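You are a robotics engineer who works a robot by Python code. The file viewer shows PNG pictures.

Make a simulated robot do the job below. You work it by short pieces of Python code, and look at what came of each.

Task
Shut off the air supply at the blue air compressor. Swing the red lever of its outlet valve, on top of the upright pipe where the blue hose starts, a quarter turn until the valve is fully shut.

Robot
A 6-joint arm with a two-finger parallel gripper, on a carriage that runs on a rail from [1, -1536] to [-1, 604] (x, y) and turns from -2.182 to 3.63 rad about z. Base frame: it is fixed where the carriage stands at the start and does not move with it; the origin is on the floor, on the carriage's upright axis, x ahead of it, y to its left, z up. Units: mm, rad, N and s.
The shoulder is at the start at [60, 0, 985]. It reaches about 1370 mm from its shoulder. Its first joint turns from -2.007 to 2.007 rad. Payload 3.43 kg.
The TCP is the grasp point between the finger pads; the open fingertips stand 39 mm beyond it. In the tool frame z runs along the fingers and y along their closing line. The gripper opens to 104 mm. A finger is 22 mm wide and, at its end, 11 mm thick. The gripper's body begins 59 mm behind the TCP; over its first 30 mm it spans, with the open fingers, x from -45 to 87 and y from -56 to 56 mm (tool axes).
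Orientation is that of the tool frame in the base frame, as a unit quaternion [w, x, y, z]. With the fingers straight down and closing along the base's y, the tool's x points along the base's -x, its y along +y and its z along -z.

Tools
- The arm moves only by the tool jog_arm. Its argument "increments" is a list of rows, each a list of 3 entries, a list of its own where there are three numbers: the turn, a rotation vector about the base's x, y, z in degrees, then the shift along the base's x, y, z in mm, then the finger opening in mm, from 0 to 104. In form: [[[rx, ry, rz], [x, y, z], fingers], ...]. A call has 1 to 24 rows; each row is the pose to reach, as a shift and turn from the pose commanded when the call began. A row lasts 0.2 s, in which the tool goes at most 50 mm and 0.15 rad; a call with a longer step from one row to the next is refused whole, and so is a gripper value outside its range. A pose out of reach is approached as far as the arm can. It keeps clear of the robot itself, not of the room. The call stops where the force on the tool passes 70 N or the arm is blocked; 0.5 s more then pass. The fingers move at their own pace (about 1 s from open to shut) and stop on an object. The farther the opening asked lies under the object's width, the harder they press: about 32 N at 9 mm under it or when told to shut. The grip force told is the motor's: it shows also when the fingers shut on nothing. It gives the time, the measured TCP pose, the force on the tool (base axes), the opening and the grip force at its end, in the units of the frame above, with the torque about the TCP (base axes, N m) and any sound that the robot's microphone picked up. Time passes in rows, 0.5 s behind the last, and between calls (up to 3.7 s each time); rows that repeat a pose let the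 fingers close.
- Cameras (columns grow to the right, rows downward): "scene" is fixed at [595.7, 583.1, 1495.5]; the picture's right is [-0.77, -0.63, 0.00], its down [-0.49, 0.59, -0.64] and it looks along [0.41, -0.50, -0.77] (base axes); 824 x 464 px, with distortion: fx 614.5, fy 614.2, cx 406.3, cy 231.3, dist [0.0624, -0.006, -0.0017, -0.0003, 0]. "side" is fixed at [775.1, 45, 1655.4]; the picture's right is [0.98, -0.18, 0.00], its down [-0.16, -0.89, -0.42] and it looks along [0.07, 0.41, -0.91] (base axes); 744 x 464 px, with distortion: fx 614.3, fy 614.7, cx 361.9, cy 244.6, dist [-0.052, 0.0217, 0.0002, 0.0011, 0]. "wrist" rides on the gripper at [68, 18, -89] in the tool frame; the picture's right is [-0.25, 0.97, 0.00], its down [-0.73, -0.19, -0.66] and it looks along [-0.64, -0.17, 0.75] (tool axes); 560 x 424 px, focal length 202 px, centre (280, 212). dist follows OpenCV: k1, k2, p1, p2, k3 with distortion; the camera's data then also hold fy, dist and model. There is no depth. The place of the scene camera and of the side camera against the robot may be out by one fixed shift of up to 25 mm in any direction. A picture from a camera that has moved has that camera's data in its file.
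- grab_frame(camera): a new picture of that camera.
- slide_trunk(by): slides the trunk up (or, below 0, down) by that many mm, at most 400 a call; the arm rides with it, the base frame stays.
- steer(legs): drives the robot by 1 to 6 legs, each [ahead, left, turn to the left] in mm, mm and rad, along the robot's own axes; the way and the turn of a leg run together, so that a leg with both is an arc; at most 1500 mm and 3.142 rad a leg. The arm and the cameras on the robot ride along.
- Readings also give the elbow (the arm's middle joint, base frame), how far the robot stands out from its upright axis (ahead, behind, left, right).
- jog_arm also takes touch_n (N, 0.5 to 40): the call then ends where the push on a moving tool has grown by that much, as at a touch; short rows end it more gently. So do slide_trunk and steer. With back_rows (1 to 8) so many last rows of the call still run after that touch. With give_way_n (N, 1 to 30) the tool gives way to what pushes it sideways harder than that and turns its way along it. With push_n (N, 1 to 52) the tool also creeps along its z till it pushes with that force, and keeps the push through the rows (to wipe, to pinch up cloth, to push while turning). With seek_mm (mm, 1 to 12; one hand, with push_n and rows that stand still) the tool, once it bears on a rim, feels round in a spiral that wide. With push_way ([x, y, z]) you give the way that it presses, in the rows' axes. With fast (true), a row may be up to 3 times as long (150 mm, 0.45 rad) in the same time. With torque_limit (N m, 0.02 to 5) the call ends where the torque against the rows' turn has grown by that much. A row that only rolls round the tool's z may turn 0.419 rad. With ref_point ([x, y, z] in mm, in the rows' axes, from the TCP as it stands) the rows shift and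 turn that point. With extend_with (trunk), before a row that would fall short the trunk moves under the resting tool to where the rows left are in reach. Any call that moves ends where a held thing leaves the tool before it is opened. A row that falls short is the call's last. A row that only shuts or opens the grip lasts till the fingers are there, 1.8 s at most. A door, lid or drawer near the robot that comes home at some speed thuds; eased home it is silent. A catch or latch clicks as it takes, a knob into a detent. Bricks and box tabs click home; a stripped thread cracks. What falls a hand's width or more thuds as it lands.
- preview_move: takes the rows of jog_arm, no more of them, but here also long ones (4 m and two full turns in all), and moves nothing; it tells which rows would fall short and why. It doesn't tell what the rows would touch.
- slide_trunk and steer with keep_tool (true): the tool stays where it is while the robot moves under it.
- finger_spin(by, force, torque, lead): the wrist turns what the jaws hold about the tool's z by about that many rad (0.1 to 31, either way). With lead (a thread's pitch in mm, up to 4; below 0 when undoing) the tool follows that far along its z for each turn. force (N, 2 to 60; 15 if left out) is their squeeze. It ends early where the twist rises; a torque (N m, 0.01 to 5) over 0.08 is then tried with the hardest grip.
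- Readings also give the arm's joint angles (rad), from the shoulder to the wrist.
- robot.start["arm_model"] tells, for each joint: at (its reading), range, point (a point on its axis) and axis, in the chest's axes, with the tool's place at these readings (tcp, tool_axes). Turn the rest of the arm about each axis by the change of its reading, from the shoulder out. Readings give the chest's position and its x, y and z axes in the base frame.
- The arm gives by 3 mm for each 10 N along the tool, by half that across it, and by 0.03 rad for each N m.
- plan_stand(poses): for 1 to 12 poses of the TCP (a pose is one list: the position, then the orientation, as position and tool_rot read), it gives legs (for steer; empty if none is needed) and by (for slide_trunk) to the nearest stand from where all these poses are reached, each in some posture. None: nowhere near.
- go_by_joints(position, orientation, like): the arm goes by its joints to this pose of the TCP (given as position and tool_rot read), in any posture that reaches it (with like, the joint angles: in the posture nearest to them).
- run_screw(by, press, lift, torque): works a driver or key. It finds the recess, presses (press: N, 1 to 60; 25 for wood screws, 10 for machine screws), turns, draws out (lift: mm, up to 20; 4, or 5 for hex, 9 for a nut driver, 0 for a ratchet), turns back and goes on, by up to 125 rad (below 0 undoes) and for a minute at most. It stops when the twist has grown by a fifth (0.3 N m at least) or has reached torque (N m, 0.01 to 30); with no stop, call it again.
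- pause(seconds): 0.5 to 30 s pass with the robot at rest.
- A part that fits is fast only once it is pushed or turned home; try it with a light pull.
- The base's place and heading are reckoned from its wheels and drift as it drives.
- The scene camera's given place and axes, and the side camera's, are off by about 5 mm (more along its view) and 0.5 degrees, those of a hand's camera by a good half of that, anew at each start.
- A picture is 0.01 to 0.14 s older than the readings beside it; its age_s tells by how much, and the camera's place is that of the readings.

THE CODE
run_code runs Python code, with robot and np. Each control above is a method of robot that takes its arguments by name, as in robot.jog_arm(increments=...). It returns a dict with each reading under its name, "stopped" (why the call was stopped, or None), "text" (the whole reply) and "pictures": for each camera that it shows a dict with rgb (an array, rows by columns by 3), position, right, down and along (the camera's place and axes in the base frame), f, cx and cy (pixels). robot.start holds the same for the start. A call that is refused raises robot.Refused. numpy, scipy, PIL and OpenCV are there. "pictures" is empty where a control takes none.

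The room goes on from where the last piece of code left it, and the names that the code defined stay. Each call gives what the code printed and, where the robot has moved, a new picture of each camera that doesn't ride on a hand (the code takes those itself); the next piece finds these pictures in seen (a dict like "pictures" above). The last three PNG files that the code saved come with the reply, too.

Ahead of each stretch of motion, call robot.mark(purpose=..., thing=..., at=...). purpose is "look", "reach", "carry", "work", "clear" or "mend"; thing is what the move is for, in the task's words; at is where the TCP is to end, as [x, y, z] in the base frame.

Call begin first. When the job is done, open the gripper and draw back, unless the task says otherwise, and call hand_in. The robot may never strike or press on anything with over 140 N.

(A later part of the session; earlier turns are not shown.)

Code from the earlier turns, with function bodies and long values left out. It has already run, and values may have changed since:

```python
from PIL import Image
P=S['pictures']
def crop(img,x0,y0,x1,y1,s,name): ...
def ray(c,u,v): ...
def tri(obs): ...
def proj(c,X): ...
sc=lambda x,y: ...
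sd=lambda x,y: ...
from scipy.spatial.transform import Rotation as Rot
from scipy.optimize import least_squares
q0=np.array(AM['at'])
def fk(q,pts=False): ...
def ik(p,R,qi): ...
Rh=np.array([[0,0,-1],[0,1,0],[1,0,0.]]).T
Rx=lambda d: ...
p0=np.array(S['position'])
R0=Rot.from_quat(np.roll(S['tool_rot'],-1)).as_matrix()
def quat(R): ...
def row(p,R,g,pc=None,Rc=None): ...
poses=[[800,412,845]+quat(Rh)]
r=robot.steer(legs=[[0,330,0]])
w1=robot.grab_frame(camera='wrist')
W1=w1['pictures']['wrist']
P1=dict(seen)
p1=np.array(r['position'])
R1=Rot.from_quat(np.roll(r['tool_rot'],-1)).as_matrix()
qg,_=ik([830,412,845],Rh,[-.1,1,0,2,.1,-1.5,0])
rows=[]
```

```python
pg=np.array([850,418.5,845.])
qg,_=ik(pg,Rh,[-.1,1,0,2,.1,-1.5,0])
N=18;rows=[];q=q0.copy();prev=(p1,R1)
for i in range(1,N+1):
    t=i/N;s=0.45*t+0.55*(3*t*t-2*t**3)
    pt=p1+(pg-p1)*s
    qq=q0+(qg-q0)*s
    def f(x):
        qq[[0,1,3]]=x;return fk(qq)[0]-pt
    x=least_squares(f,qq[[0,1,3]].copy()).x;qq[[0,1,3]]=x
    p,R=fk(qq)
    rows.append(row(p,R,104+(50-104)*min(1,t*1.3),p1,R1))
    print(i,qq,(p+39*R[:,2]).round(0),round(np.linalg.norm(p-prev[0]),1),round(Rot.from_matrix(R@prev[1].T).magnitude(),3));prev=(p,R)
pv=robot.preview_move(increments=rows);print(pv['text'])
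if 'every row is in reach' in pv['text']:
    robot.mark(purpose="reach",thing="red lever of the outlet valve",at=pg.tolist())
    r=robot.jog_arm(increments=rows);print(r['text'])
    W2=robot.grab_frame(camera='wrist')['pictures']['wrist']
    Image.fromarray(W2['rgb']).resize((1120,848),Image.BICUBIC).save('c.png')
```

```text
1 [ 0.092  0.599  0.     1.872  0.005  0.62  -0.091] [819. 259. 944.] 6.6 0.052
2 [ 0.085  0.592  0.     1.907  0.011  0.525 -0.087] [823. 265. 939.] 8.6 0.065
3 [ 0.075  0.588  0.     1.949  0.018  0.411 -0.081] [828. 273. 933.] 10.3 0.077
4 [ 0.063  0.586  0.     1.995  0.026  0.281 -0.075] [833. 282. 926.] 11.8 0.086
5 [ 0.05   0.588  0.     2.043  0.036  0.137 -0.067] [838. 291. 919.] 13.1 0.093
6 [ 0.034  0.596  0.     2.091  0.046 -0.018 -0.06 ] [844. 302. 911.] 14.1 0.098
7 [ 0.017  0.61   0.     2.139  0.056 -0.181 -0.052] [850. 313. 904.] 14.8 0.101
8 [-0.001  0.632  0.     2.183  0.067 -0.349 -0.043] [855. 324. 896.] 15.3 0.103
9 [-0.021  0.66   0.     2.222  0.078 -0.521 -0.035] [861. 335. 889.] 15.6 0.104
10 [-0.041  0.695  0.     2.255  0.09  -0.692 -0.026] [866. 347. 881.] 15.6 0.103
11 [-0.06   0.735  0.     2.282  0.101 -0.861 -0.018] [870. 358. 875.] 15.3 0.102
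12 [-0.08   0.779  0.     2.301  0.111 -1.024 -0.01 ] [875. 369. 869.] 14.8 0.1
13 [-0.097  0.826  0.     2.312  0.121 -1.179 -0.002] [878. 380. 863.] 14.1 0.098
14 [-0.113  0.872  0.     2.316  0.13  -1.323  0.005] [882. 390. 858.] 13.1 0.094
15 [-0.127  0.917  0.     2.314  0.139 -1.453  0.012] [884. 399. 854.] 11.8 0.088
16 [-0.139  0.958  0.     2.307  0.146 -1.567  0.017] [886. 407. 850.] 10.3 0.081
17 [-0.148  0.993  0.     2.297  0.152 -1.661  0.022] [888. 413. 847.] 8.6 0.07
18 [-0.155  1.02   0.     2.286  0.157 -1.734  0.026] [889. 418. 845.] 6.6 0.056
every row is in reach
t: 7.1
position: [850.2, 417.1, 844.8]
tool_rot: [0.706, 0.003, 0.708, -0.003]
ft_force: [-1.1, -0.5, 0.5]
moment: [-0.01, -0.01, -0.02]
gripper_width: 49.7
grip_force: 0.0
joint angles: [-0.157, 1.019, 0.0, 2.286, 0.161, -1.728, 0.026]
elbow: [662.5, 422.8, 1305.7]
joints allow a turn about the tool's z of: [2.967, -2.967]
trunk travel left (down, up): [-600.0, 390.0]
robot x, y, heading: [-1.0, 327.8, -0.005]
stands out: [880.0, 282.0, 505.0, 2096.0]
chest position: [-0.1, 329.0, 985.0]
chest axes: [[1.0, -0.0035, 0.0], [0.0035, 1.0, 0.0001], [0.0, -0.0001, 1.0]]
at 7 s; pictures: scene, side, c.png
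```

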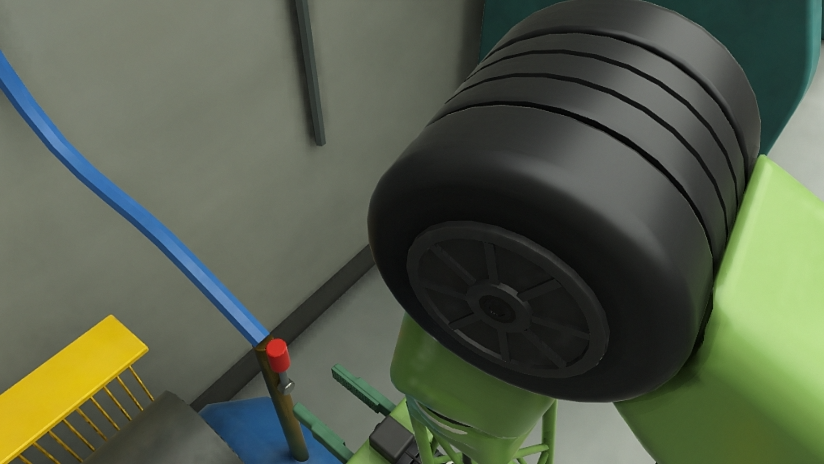

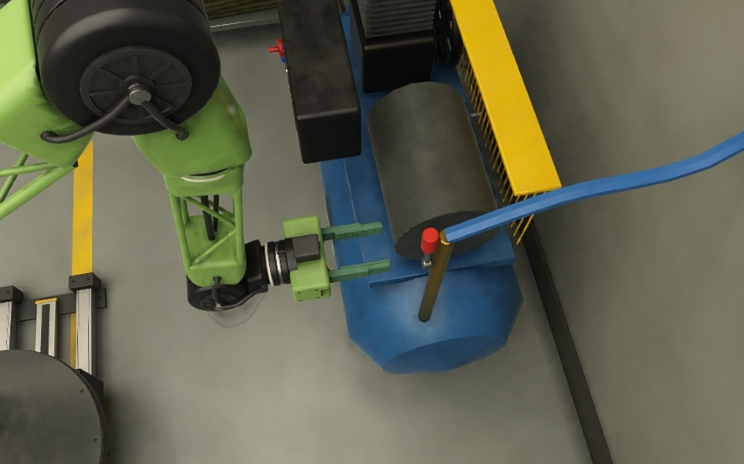

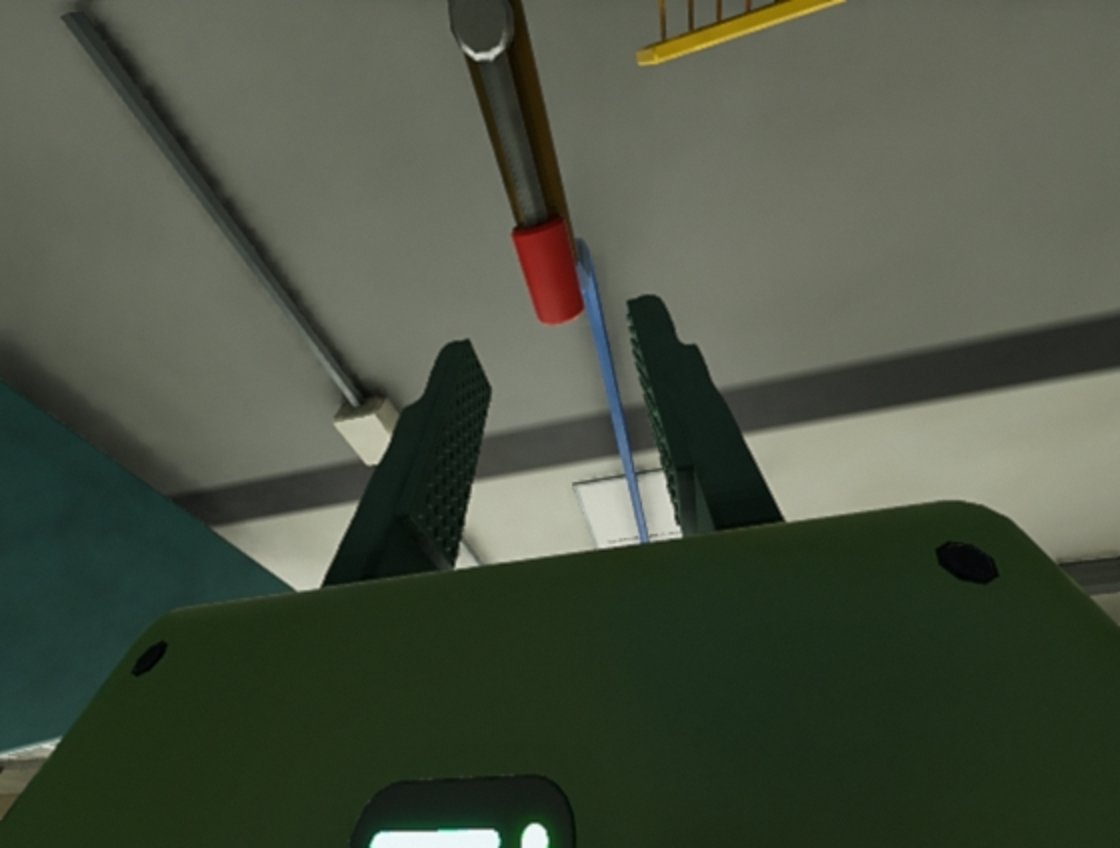

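```python
P2=dict(seen)
p2=np.array(r['position']);R2=Rot.from_quat(np.roll(r['tool_rot'],-1)).as_matrix()
crop(P2['scene']['rgb'],250,330,370,450,8,'a.png')
crop(P2['side']['rgb'],350,205,460,290,9,'b.png')
crop(W2['rgb'],200,0,360,210,5,'c.png')
for nm,c in(('scene',P2['scene']),('side',P2['side']),('wrist',W2)):
    for s in(-1,1):
        print(nm,s,proj(c,[p2+R2@[x,s*y,39] for x in(-11,11) for y in (24.85,35.85)]).round(1).tolist())
print({a:b for a,b in W2.items() if a!='rgb'})
```

```text
scene -1 [[313.6, 365.8], [320.5, 359.1], [315.8, 374.8], [322.5, 368.1]]
scene 1 [[281.1, 397.6], [273.6, 404.9], [284.2, 406.1], [276.8, 413.4]]
side -1 [[397.6, 249.1], [399.1, 256.0], [396.8, 255.3], [398.2, 262.1]]
side 1 [[391.1, 218.5], [389.7, 212.0], [390.4, 225.3], [389.1, 218.8]]
wrist -1 [[251.9, 188.6], [238.4, 191.7], [241.0, 163.1], [226.3, 166.8]]
wrist 1 [[317.0, 174.0], [332.4, 170.5], [312.3, 145.3], [329.3, 141.1]]
{'position': array([761.2, 435.6, 776.5]), 'right': array([0.005, 0.967, 0.254]), 'down': array([-0.656, -0.188,  0.731]), 'along': array([ 0.755, -0.171,  0.633]), 'f': 202.5, 'cx': 280.0, 'cy': 212.0, 'age_s': 0.034}
at 7 s; pictures: a.png, b.png, c.png
```

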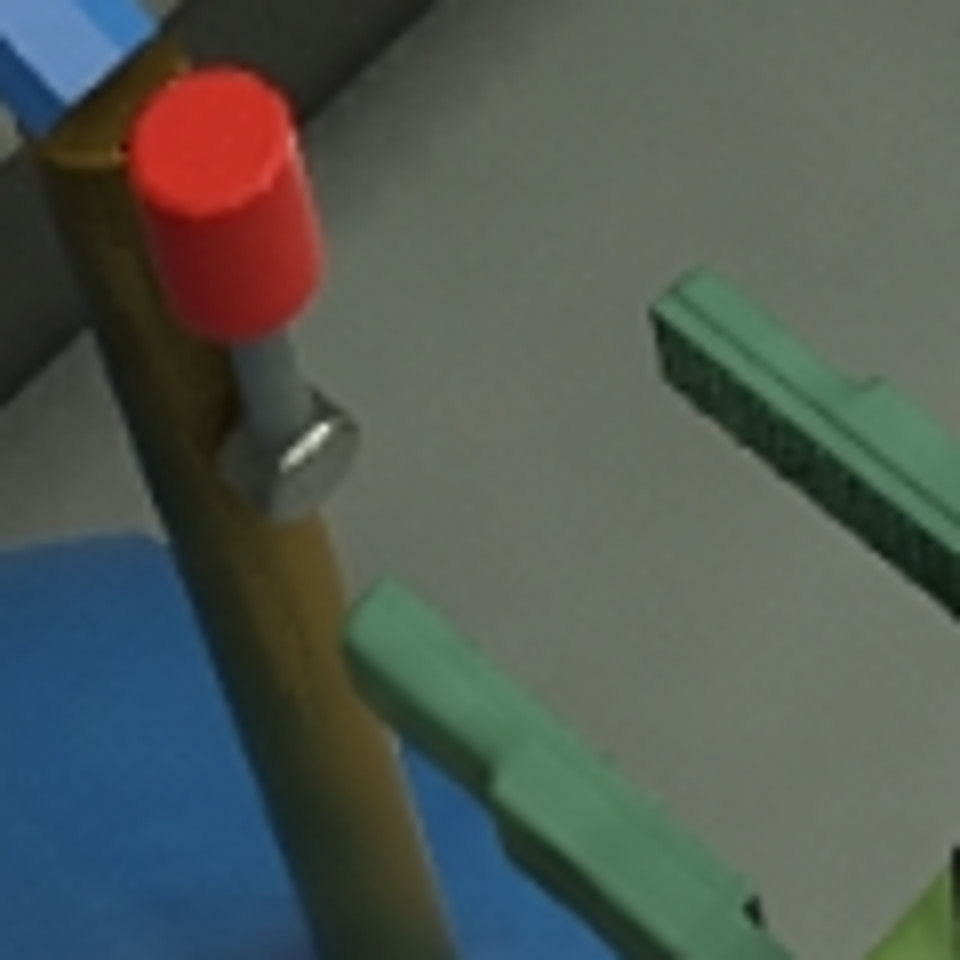

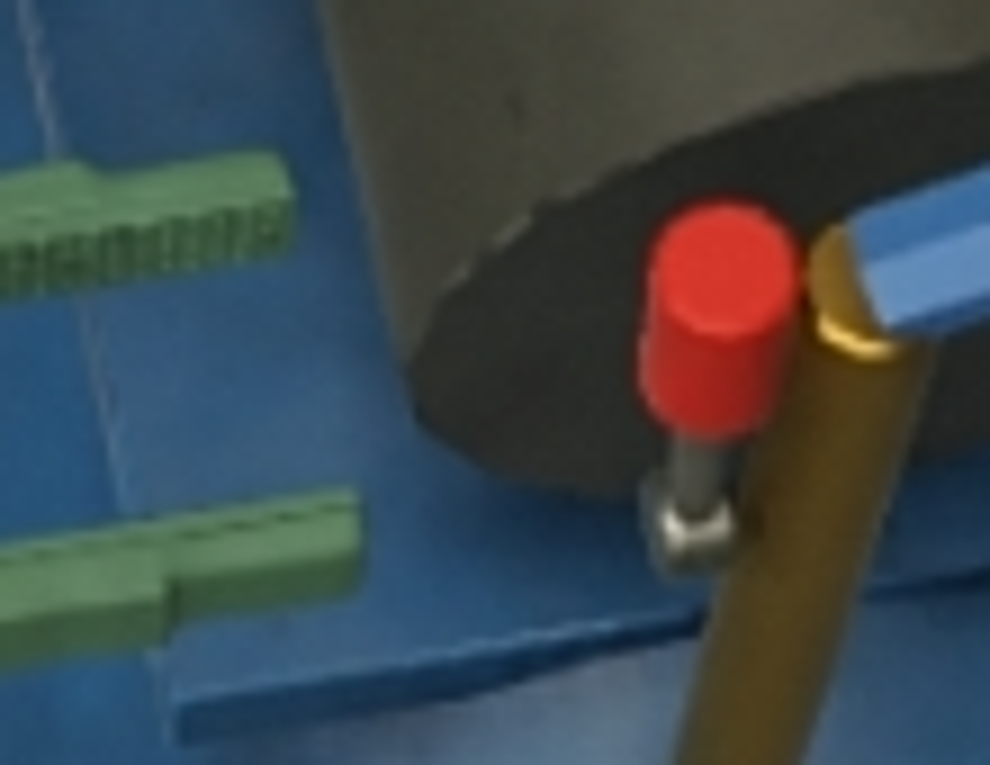

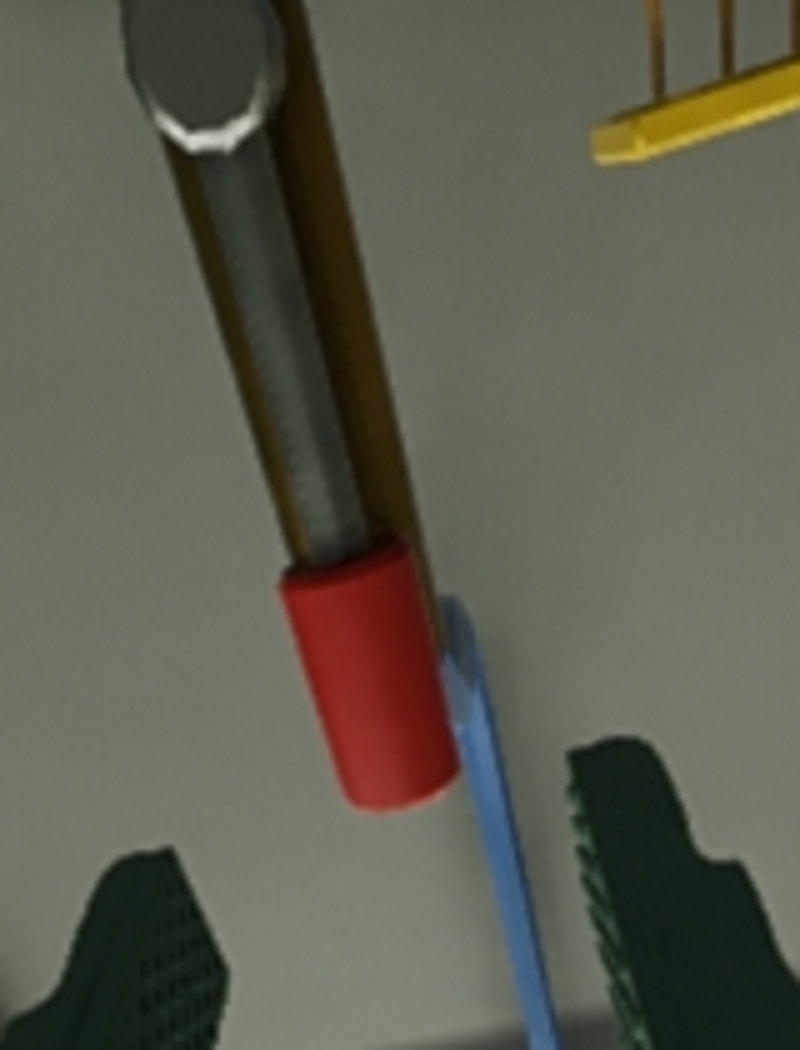

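```python
def hit(c,u,v,p,R,axis,val):
    o,d=ray(c,u,v);o=R.T@(o-p);d=R.T@d
    return o+d*(val-o[axis])/d[axis]
crop(W1['rgb'],90,120,510,310,3,'a.png')
crop(W2['rgb'],90,120,510,310,3,'b.png')
print('open',[hit(W1,u/2-.5,v/2-.5,p1,R1,0,x) for u,v,x in[(403,342,11),(429,387,-11),(709,267,11),(711,320,-11)]])
print('50',[hit(W2,u/2-.5,v/2-.5,p2,R2,0,x) for u,v,x in[(469,339,11),(492,390,-11),(627,301,11)]])
for W,p,R in((W1,p1,R1),(W2,p2,R2)):
    print(R.T@(W['position']-p),R.T@W['along'],R.T@W['right'])
sc2=lambda x,y:(P2['scene'],250+x/8-.5,330+y/8-.5)
sd2=lambda x,y:(P2['side'],350+x/9-.5,205+y/9-.5)
for n,a,b in [('-y inner top',(650,310),(357,487)),('+y inner top',(388,572),(296,197)),('+y outer top',(341,630),(279,149)),('-y outer top',(702,264),(364,545)),('red top',(213,141),(727,268)),('pipe top',(120,105),(877,285)),('hub face',(315,468),(652,525))]:
    X,e=tri([sc2(*a),sd2(*b)]);print(n,X,e,R2.T@(X-p2))
```

```text
open [array([ 11.   , -60.924,  48.132]), array([-11.   , -61.435,  48.898]), array([11.   , 51.422, 47.66 ]), array([-11.   ,  52.768,  51.634])]
50 [array([ 11.   , -28.906,  32.715]), array([-11.  , -29.21,  33.02]), array([11.   , 24.408, 32.107])]
[ 70.367  16.694 -87.767] [-0.636 -0.168  0.754] [-0.252  0.968  0.003]
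[ 68.552  17.745 -88.96 ] [-0.636 -0.164  0.754] [-0.254  0.967 -0.003]
-y inner top [874.095 380.772 851.748] [0.7, 0.7] [ -7.016 -36.124  24.182]
+y inner top [874.178 432.297 852.703] [0.7, 0.7] [-7.97  15.4   23.826]
+y outer top [873.372 441.896 851.742] [0.5, 0.5] [-7.007 24.991 22.941]
-y outer top [873.271 370.801 851.819] [0.6, 0.6] [ -7.085 -46.101  23.443]
red top [938.361 403.952 860.347] [0.9, 0.9] [-15.797 -12.4    88.225]
pipe top [964.263 403.904 842.858] [2.1, 2.1] [  1.619 -12.227 114.176]
hub face [936.528 404.542 756.837] [0.2, 0.2] [ 87.719 -11.824  86.68 ]
at 7 s; pictures: a.png, b.png
```

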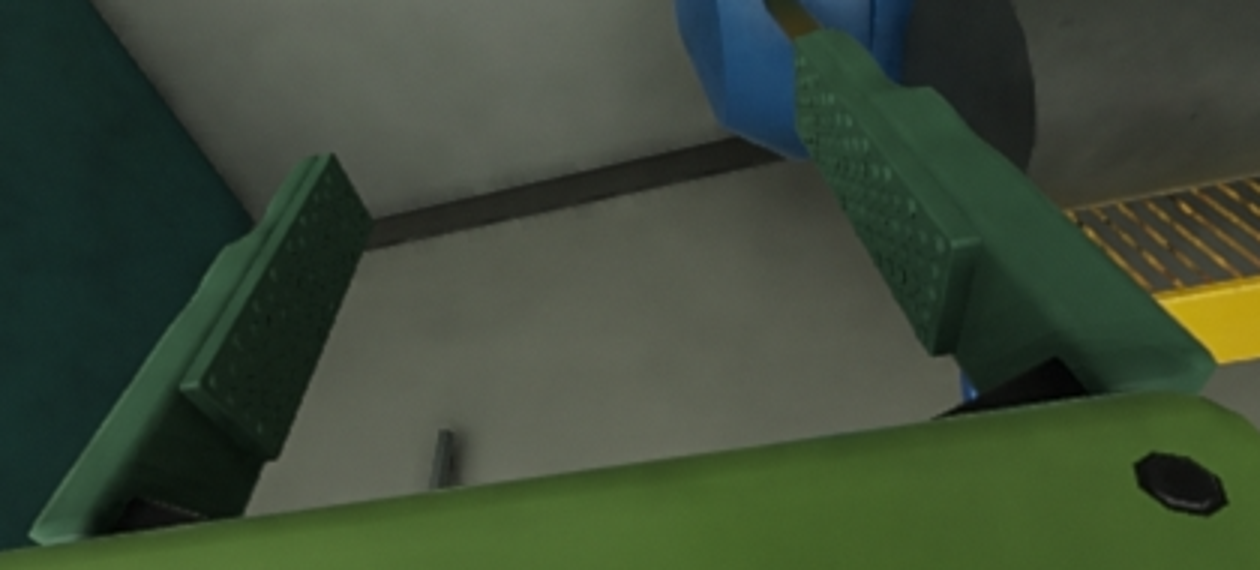

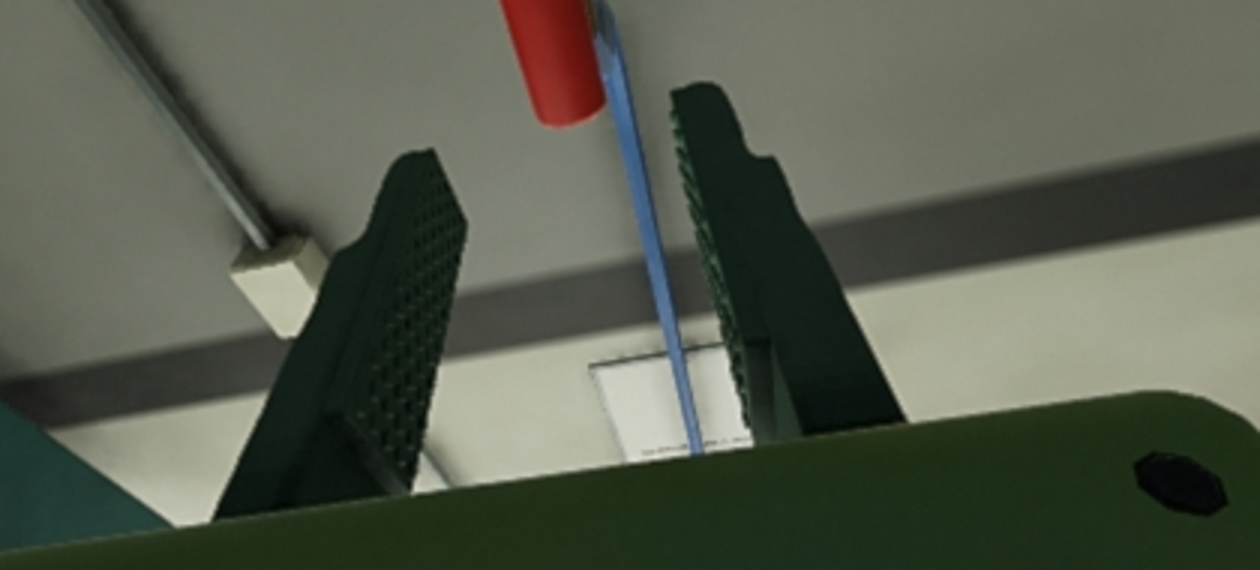

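```python
I=np.eye(3);Z=np.zeros(3)
for X in (938,941,944):
    print(X,[ (n,hit(W2,200+u/5-.5,v/5-.5,Z,I,0,X+dx).round(1).tolist()) for n,u,v,dx in [('hub face',203,45,-8),('redbot L',281,578,0),('redbot R',409,543,0),('redtop L',349,800,0),('redtop R',459,772,0),('redtop front',392,811,-11)]])
a=hit(P['side'],452,0,Z,I,2,800);b=hit(P['side'],514,195,Z,I,2,800);print(a,b,np.degrees(np.arctan2(*(a-b)[:2])))
a=hit(P['side'],370,285,Z,I,2,500);b=hit(P['side'],514,259,Z,I,2,500);print(a,b,np.degrees(np.arctan2(*(b-a)[1::-1])))
a=hit(P['scene'],192,405,Z,I,2,100);b=hit(P['scene'],466,157,Z,I,2,100);print(a,b,np.degrees(np.arctan2(*(a-b)[:2])))
# radii
print('red dia',np.linalg.norm(hit(P2['side'],*sd2(657,268)[1:],Z,I,2,860)-hit(P2['side'],*sd2(797,268)[1:],Z,I,2,860)))
print('pipe dia',np.linalg.norm(hit(P['side'],*sd(352,400)[1:],Z,I,2,760)-hit(P['side'],*sd(468,430)[1:],Z,I,2,760)))
```

```text
938 [('hub face', [930.0, 415.0, 758.5]), ('redbot L', [938.0, 403.0, 818.4]), ('redbot R', [938.0, 424.6, 818.6]), ('redtop L', [938.0, 402.5, 858.8]), ('redtop R', [938.0, 423.8, 858.6]), ('redtop front', [927.0, 411.4, 857.7])]
941 [('hub face', [933.0, 414.7, 758.1]), ('redbot L', [941.0, 402.5, 819.1]), ('redbot R', [941.0, 424.4, 819.4]), ('redtop L', [941.0, 401.9, 860.2]), ('redtop R', [941.0, 423.6, 860.0]), ('redtop front', [930.0, 410.9, 859.2])]
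944 [('hub face', [936.0, 414.3, 757.8]), ('redbot L', [944.0, 401.9, 819.9]), ('redbot R', [944.0, 424.2, 820.1]), ('redtop L', [944.0, 401.4, 861.6]), ('redtop R', [944.0, 423.4, 861.4]), ('redtop front', [933.0, 410.5, 860.6])]
[1102.535  905.809  800.   ] [1098.959  476.109  800.   ] 0.4768282835467528
[869.149 478.298 500.   ] [1170.604  482.114  500.   ] 0.7252662467899671
[1386.446  419.057  100.   ] [1383.222 -688.852  100.   ] 0.1667065390125738
red dia 22.378359439324328
pipe dia 23.581371135488798
at 7 s; pictures: none, as the robot has not moved
```

```python
pg2=np.array([928.5,414.0,842.])
rows=[]
N=6
for i in range(1,N+1):
    t=i/N;s=0.4*t+0.6*(3*t*t-2*t**3);sl=min(1,s*1.6)
    d=(pg2-p2)*np.array([s,sl,sl])
    rv=np.degrees(Rot.from_matrix(Rh@R2.T).as_rotvec())*sl
    rows.append([rv.tolist(),d.tolist(),50-14*t])
print(robot.preview_move(increments=rows)['text'])
robot.mark(purpose="reach",thing="red lever of the outlet valve",at=pg2.tolist())
r=robot.jog_arm(increments=rows);print(r['text'])
W3=robot.grab_frame(camera='wrist')['pictures']['wrist']
Image.fromarray(W3['rgb']).resize((1120,848),Image.BICUBIC).save('c.png')
A3=robot.grab_frame(camera='scene')['pictures']['scene'];B3=robot.grab_frame(camera='side')['pictures']['side']
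crop(A3['rgb'],230,310,350,430,8,'a.png')
crop(B3['rgb'],380,205,470,290,10,'b.png')
```

```text
every row is in reach
t: 9.0
position: [927.0, 414.2, 842.0]
tool_rot: [0.707, -0.001, 0.707, 0.001]
ft_force: [-1.1, 0.0, 0.2]
moment: [0.01, -0.01, -0.02]
gripper_width: 35.8
grip_force: 0.1
joint angles: [-0.133, 1.026, 0.0, 2.119, 0.124, -1.576, 0.0]
elbow: [667.5, 404.4, 1300.8]
joints allow a turn about the tool's z of: [2.967, -2.967]
trunk travel left (down, up): [-600.0, 390.0]
robot x, y, heading: [-1.0, 327.8, -0.005]
stands out: [955.0, 282.0, 505.0, 2096.0]
chest position: [-0.1, 329.0, 985.0]
chest axes: [[1.0, -0.0034, 0.0], [0.0034, 1.0, 0.0], [0.0, 0.0, 1.0]]
at 9 s; pictures: scene, side, c.png, a.png, b.png
```

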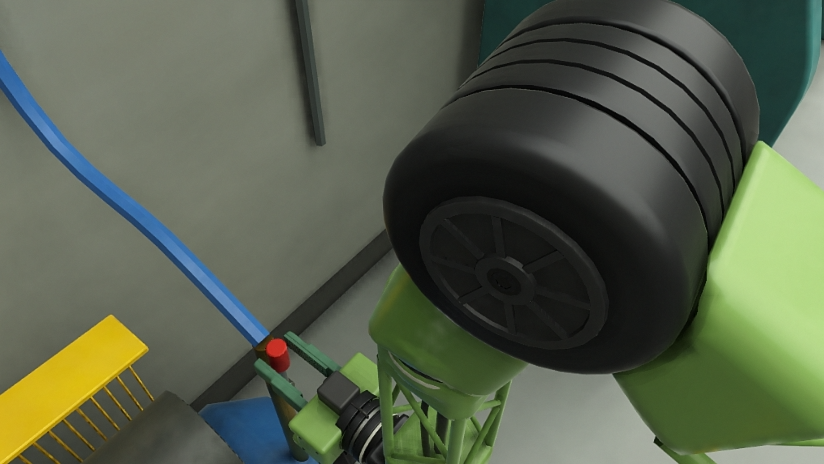

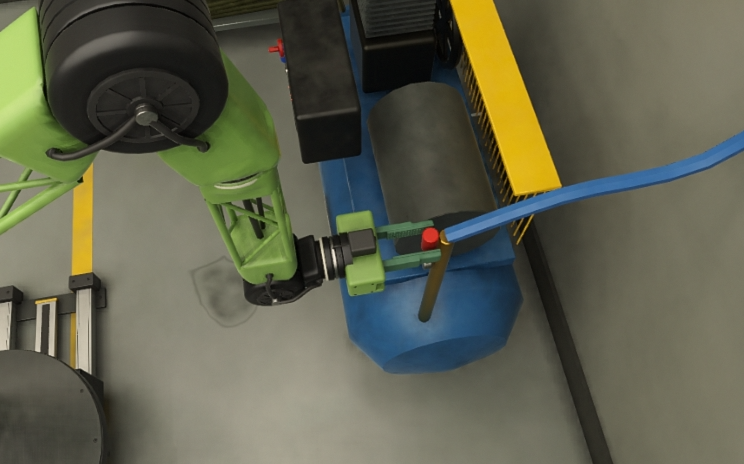

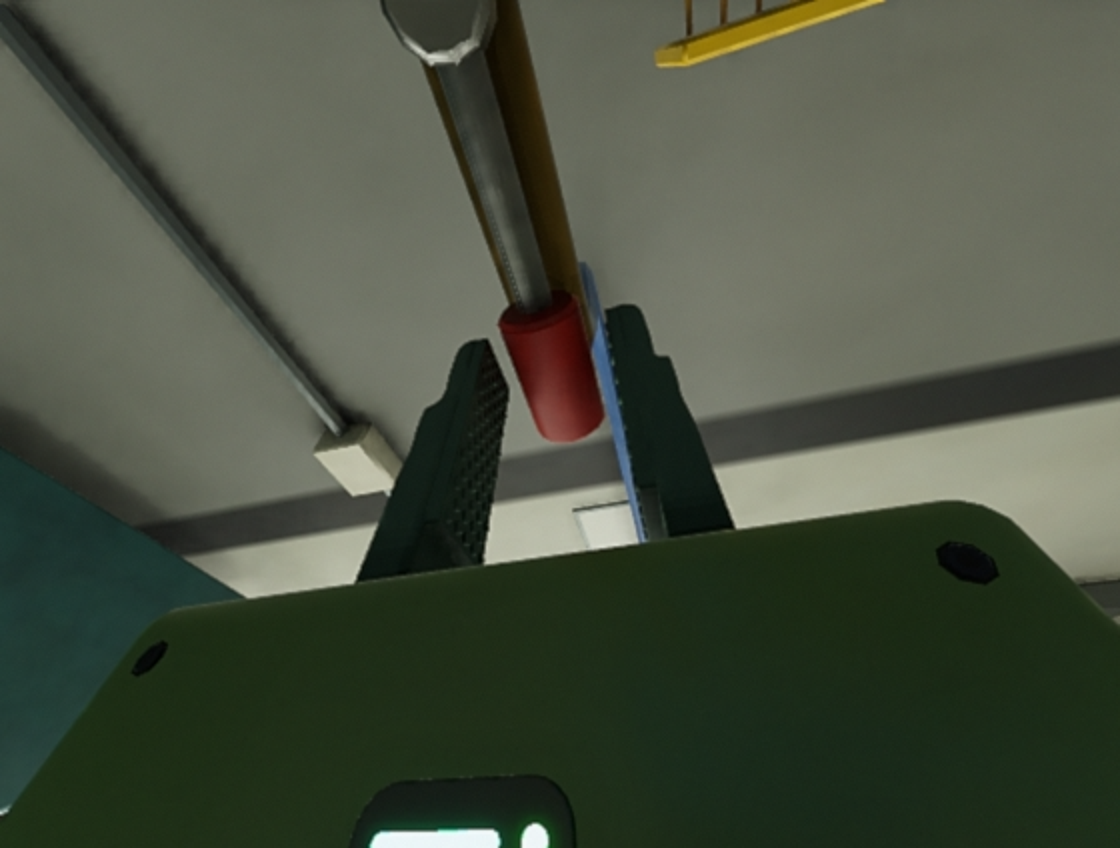

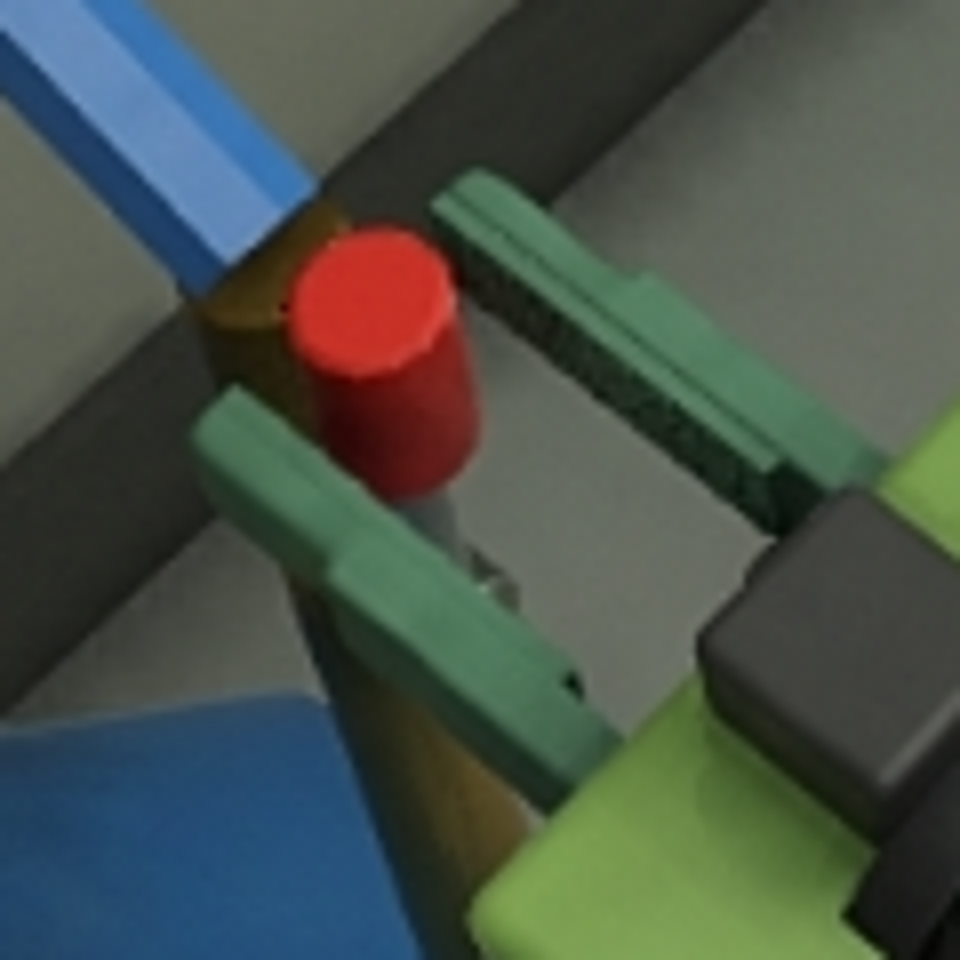

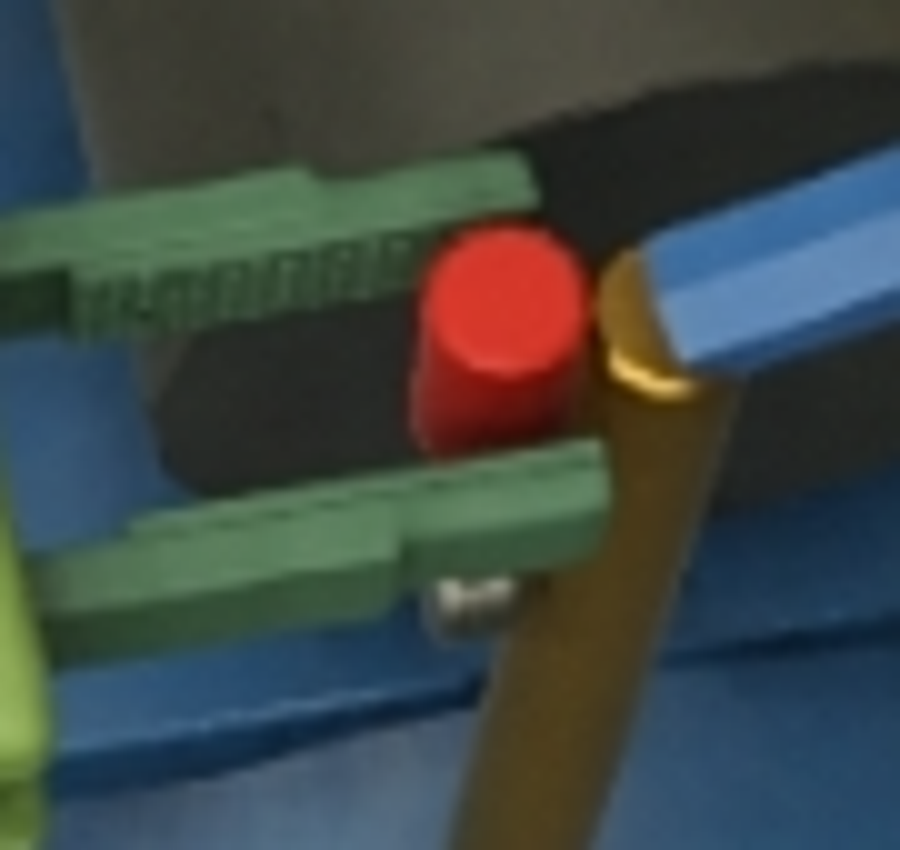

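```python
p3=np.array(r['position']);R3=Rot.from_quat(np.roll(r['tool_rot'],-1)).as_matrix()
sc3=lambda x,y:(A3,230+x/8-.5,310+y/8-.5)
sd3=lambda x,y:(B3,380+x/10-.5,205+y/10-.5)
for n,a,b in [('-y inner top',(430,206),(598,437)),('+y inner top',(236,384),(540,203)),('red top',(373,301),(507,298))]:
    print(n,tri([sc3(*a),sd3(*b)]))
for n,a,b in [('redbot L',(281,578),(499,325)),('redbot R',(409,543),(574,297)),('redtop front',(392,811),(566,441)),('hub top',(210,152),(441,65))]:
    print(n,tri([(W2,200+a[0]/5-.5,a[1]/5-.5),(W3,b[0]/2-.5,b[1]/2-.5)]))
for n,u,v,x in [('hub top',441,65,934),('hub L',382,5,934),('hub R',497,5,934),('redbot L',499,325,942),('redbot R',574,297,942)]:
    print(n,hit(W3,u/2-.5,v/2-.5,Z,I,0,x))
crop(W3['rgb'],170,0,290,60,8,'a.png')
crop(W2['rgb'],200,0,290,50,10,'b.png')
```

```text
-y inner top (array([948.641, 384.727, 850.253]), [0.5, 0.5])
+y inner top (array([948.76 , 422.804, 850.398]), [0.6, 0.6])
red top (array([938.284, 403.948, 860.387]), [0.8, 0.8])
redbot L (array([936.252, 403.369, 818.029]), [0.0, 0.0])
redbot R (array([950.023, 423.614, 821.501]), [0.2, 0.2])
redtop front (array([933.299, 410.675, 860.804]), [0.2, 0.2])
hub top (array([932.612, 411.962, 767.187]), [0.1, 0.1])
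hub top [934.    411.691 766.971]
hub L [934.    405.522 757.701]
hub R [934.    423.919 762.489]
redbot L [942.    401.737 820.658]
redbot R [942.    423.999 818.039]
at 9 s; pictures: a.png, b.png
```

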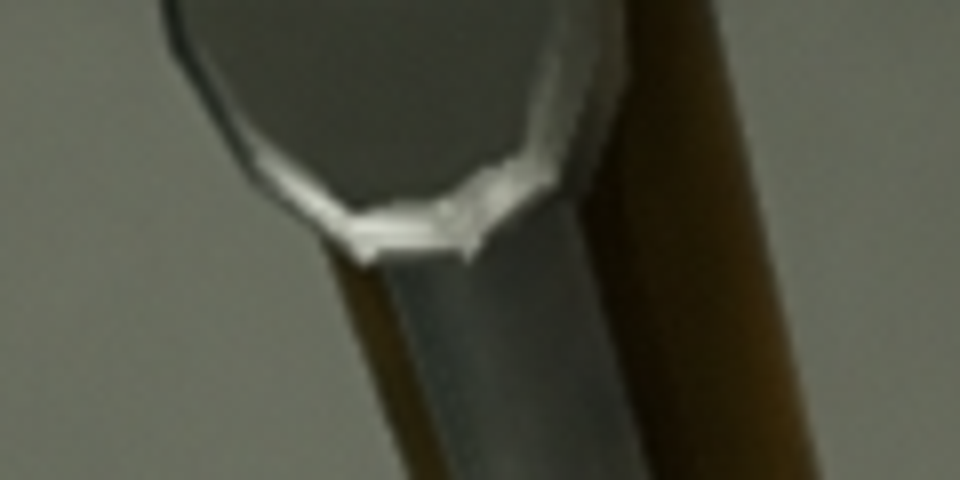

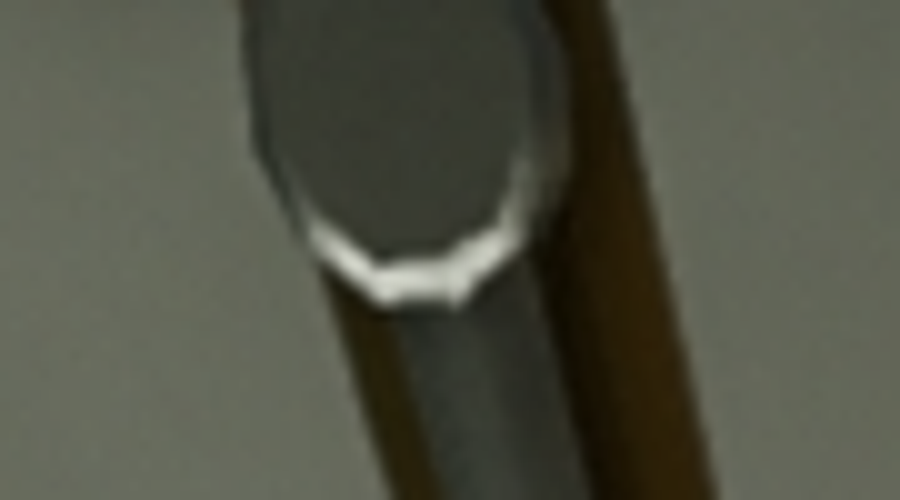

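```python
robot.mark(purpose="reach",thing="red lever of the outlet valve",at=p3.tolist())
r=robot.jog_arm(increments=[[[0,0,0],[0,0,0],0]]);print(r['text'])
pc=np.array(r['position'])
hub=np.array([pc[0],414.3,758.7])
arm0=np.array([0,p3[1]-hub[1],p3[2]-hub[2]])
def arc(a0,angs,g=0):
    return [[[float(a-a0),0,0],(Rx(a)@arm0-Rx(a0)@arm0).tolist(),g] for a in angs]
if 17<r['gripper_width']<25:
    robot.mark(purpose="work",thing="red lever of the outlet valve",at=(hub+Rx(90)@arm0).tolist())
    r=robot.jog_arm(increments=arc(0,[3,6,9,12,15]),touch_n=25);print(r['text'])
A4=robot.grab_frame(camera='scene')['pictures']['scene'];B4=robot.grab_frame(camera='side')['pictures']['side']
W4=robot.grab_frame(camera='wrist')['pictures']['wrist']
Image.fromarray(W4['rgb']).resize((1120,848),Image.BICUBIC).save('c.png')
crop(A4['rgb'],230,310,350,430,8,'a.png')
crop(B4['rgb'],380,205,470,290,10,'b.png')
```

```text
t: 9.8
position: [927.2, 414.2, 842.0]
tool_rot: [0.707, -0.001, 0.707, 0.002]
ft_force: [0.4, -1.2, 0.5]
mean force: [0.27, 0.03, 0.0]
moment: [0.02, 0.17, -0.01]
gripper_width: 24.1
grip_force: 31.5
joint angles: [-0.133, 1.026, 0.0, 2.119, 0.124, -1.576, 0.002]
elbow: [667.5, 404.4, 1300.8]
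joints allow a turn about the tool's z of: [2.967, -2.967]
trunk travel left (down, up): [-600.0, 390.0]
robot x, y, heading: [-1.0, 327.8, -0.005]
stands out: [953.0, 282.0, 505.0, 2096.0]
chest position: [-0.1, 329.0, 985.0]
chest axes: [[1.0, -0.0034, 0.0], [0.0034, 1.0, 0.0], [0.0, 0.0, 1.0]]
t: 11.2
position: [927.9, 392.6, 838.4]
tool_rot: [0.702, 0.09, 0.7, 0.095]
ft_force: [0.7, 2.8, 0.3]
moment: [0.02, 0.24, 0.1]
gripper_width: 24.1
grip_force: 32.1
joint angles: [-0.098, 1.031, 0.0, 2.122, 0.087, -1.588, 0.264]
elbow: [671.9, 388.1, 1299.4]
joints allow a turn about the tool's z of: [2.618, -3.142]
trunk travel left (down, up): [-600.0, 390.0]
robot x, y, heading: [2.0, 332.3, -0.001]
stands out: [953.0, 282.0, 505.0, 2096.0]
chest position: [-0.2, 329.2, 984.5]
chest axes: [[1.0, -0.0032, 0.0], [0.0032, 1.0, -0.0001], [0.0, 0.0001, 1.0]]
at 11 s; pictures: scene, side, c.png, a.png, b.png
```

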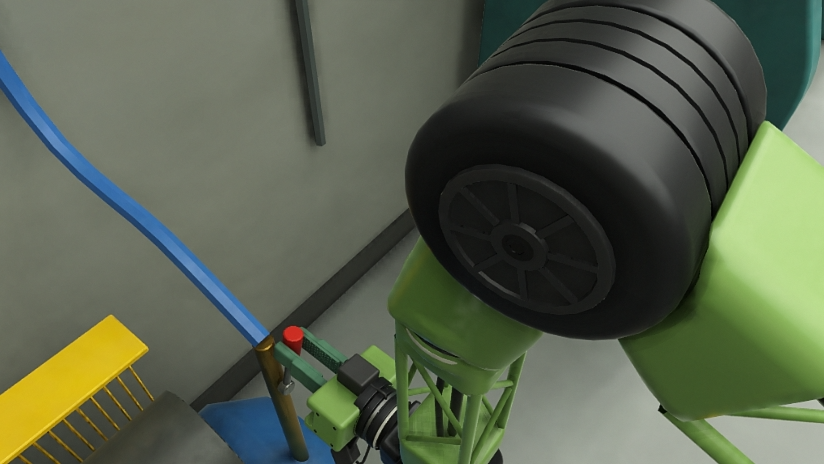

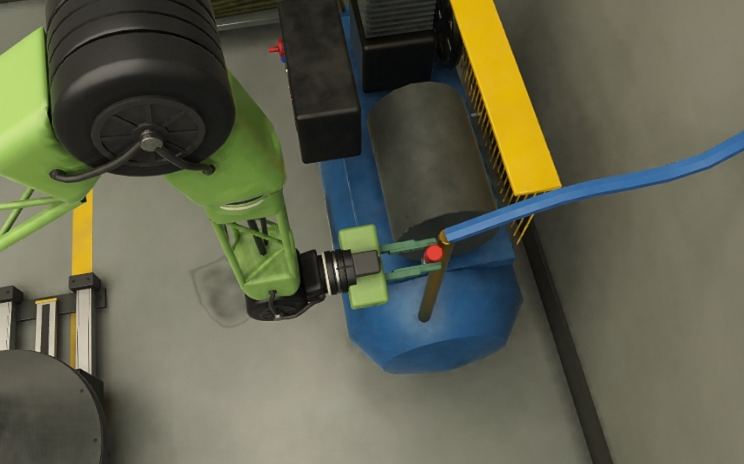

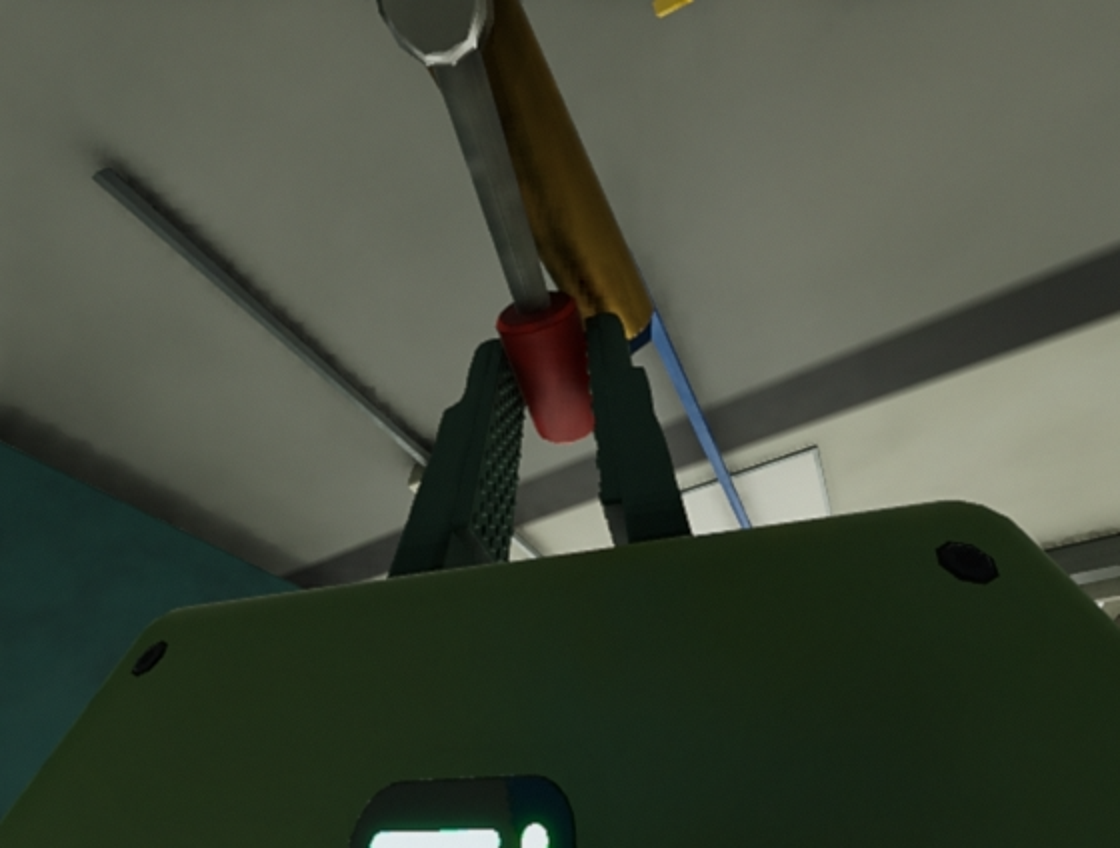

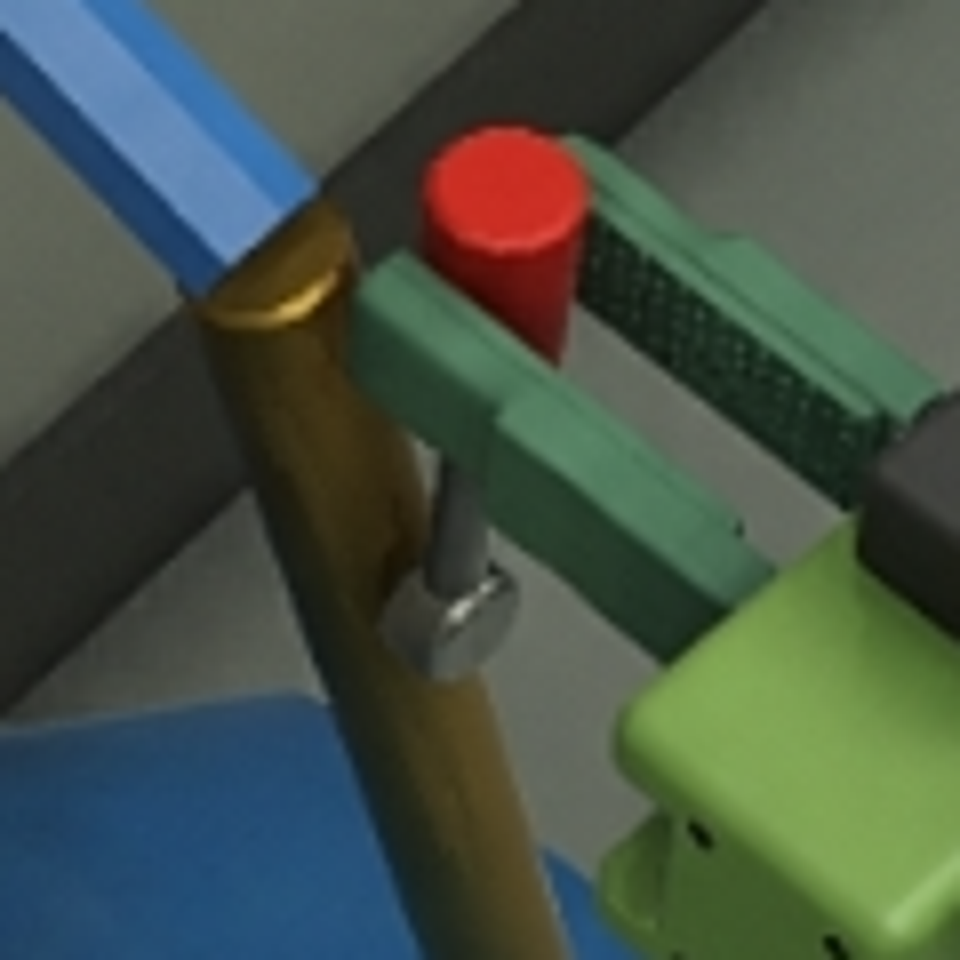

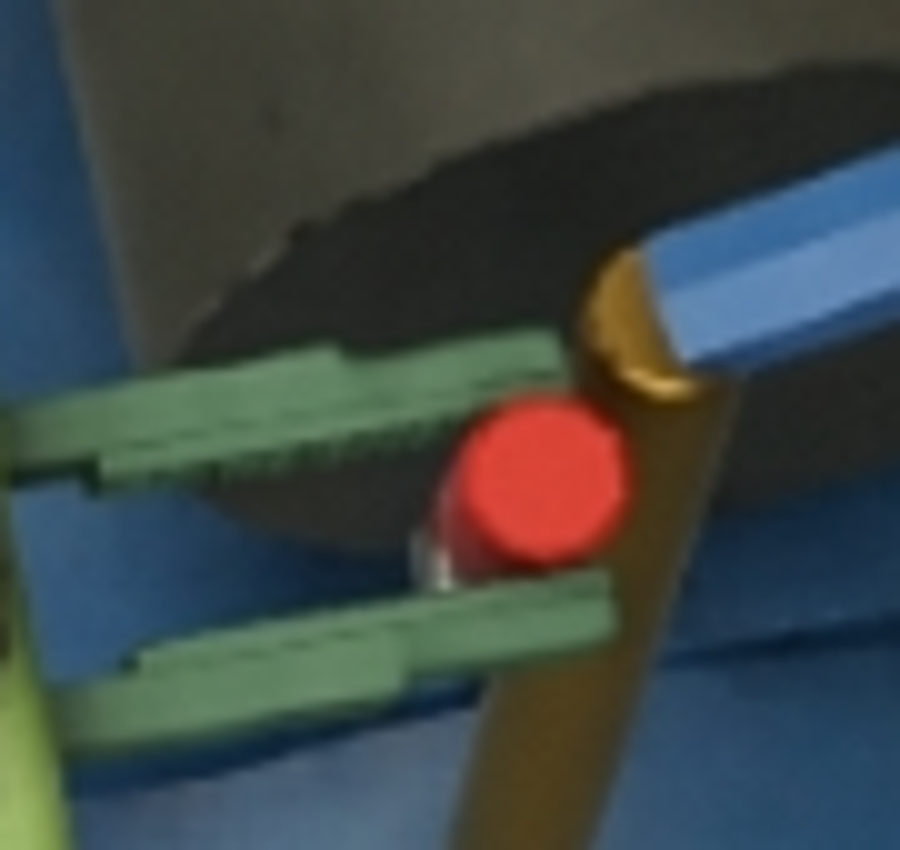

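```python
angs=list(np.arange(20,86,5))+[88,90,92,94]
rows=arc(15,angs)
pv=robot.preview_move(increments=rows);print(pv['text'])
if 'every row is in reach' in pv['text']:
    robot.mark(purpose="work",thing="red lever of the outlet valve",at=(hub+Rx(90)@arm0).tolist())
    r=robot.jog_arm(increments=rows,touch_n=12);print(r['text'])
p5=np.array(r['position']);R5=Rot.from_quat(np.roll(r['tool_rot'],-1)).as_matrix()
print('angle by place',np.degrees(np.arctan2(-(p5[1]-hub[1]),p5[2]-hub[2])),'by roll',np.degrees(Rot.from_matrix(R5@R3.T).as_rotvec()))
A5=robot.grab_frame(camera='scene')['pictures']['scene'];B5=robot.grab_frame(camera='side')['pictures']['side']
W5=robot.grab_frame(camera='wrist')['pictures']['wrist']
Image.fromarray(W5['rgb']).resize((1120,848),Image.BICUBIC).save('c.png')
crop(A5['rgb'],250,300,390,430,7,'a.png')
crop(B5['rgb'],380,225,480,355,7,'b.png')
```

```text
every row is in reach
t: 16.6
position: [927.0, 333.2, 758.7]
tool_rot: [0.502, 0.497, 0.496, 0.505]
ft_force: [0.0, 2.8, 1.6]
moment: [0.03, -0.06, -0.24]
gripper_width: 24.1
grip_force: 32.0
joint angles: [-0.009, 1.159, 0.0, 2.077, 0.002, -1.679, 1.574]
elbow: [710.2, 334.2, 1218.3]
joints allow a turn about the tool's z of: [1.396, -4.538]
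trunk travel left (down, up): [-600.0, 390.0]
robot x, y, heading: [2.0, 332.2, -0.001]
stands out: [953.0, 282.0, 505.0, 2096.0]
chest position: [-0.2, 329.2, 984.4]
chest axes: [[1.0, -0.0036, 0.0], [0.0036, 1.0, -0.0001], [0.0, 0.0001, 1.0]]
stopped in row 18: the force on the tool changed by as much as was asked; the commanded pose now lies on the row's line, as far along as the tool got
angle by place 90.0 by roll [90.228 -0.413  0.593]
at 17 s; pictures: scene, side, c.png, a.png, b.png
```

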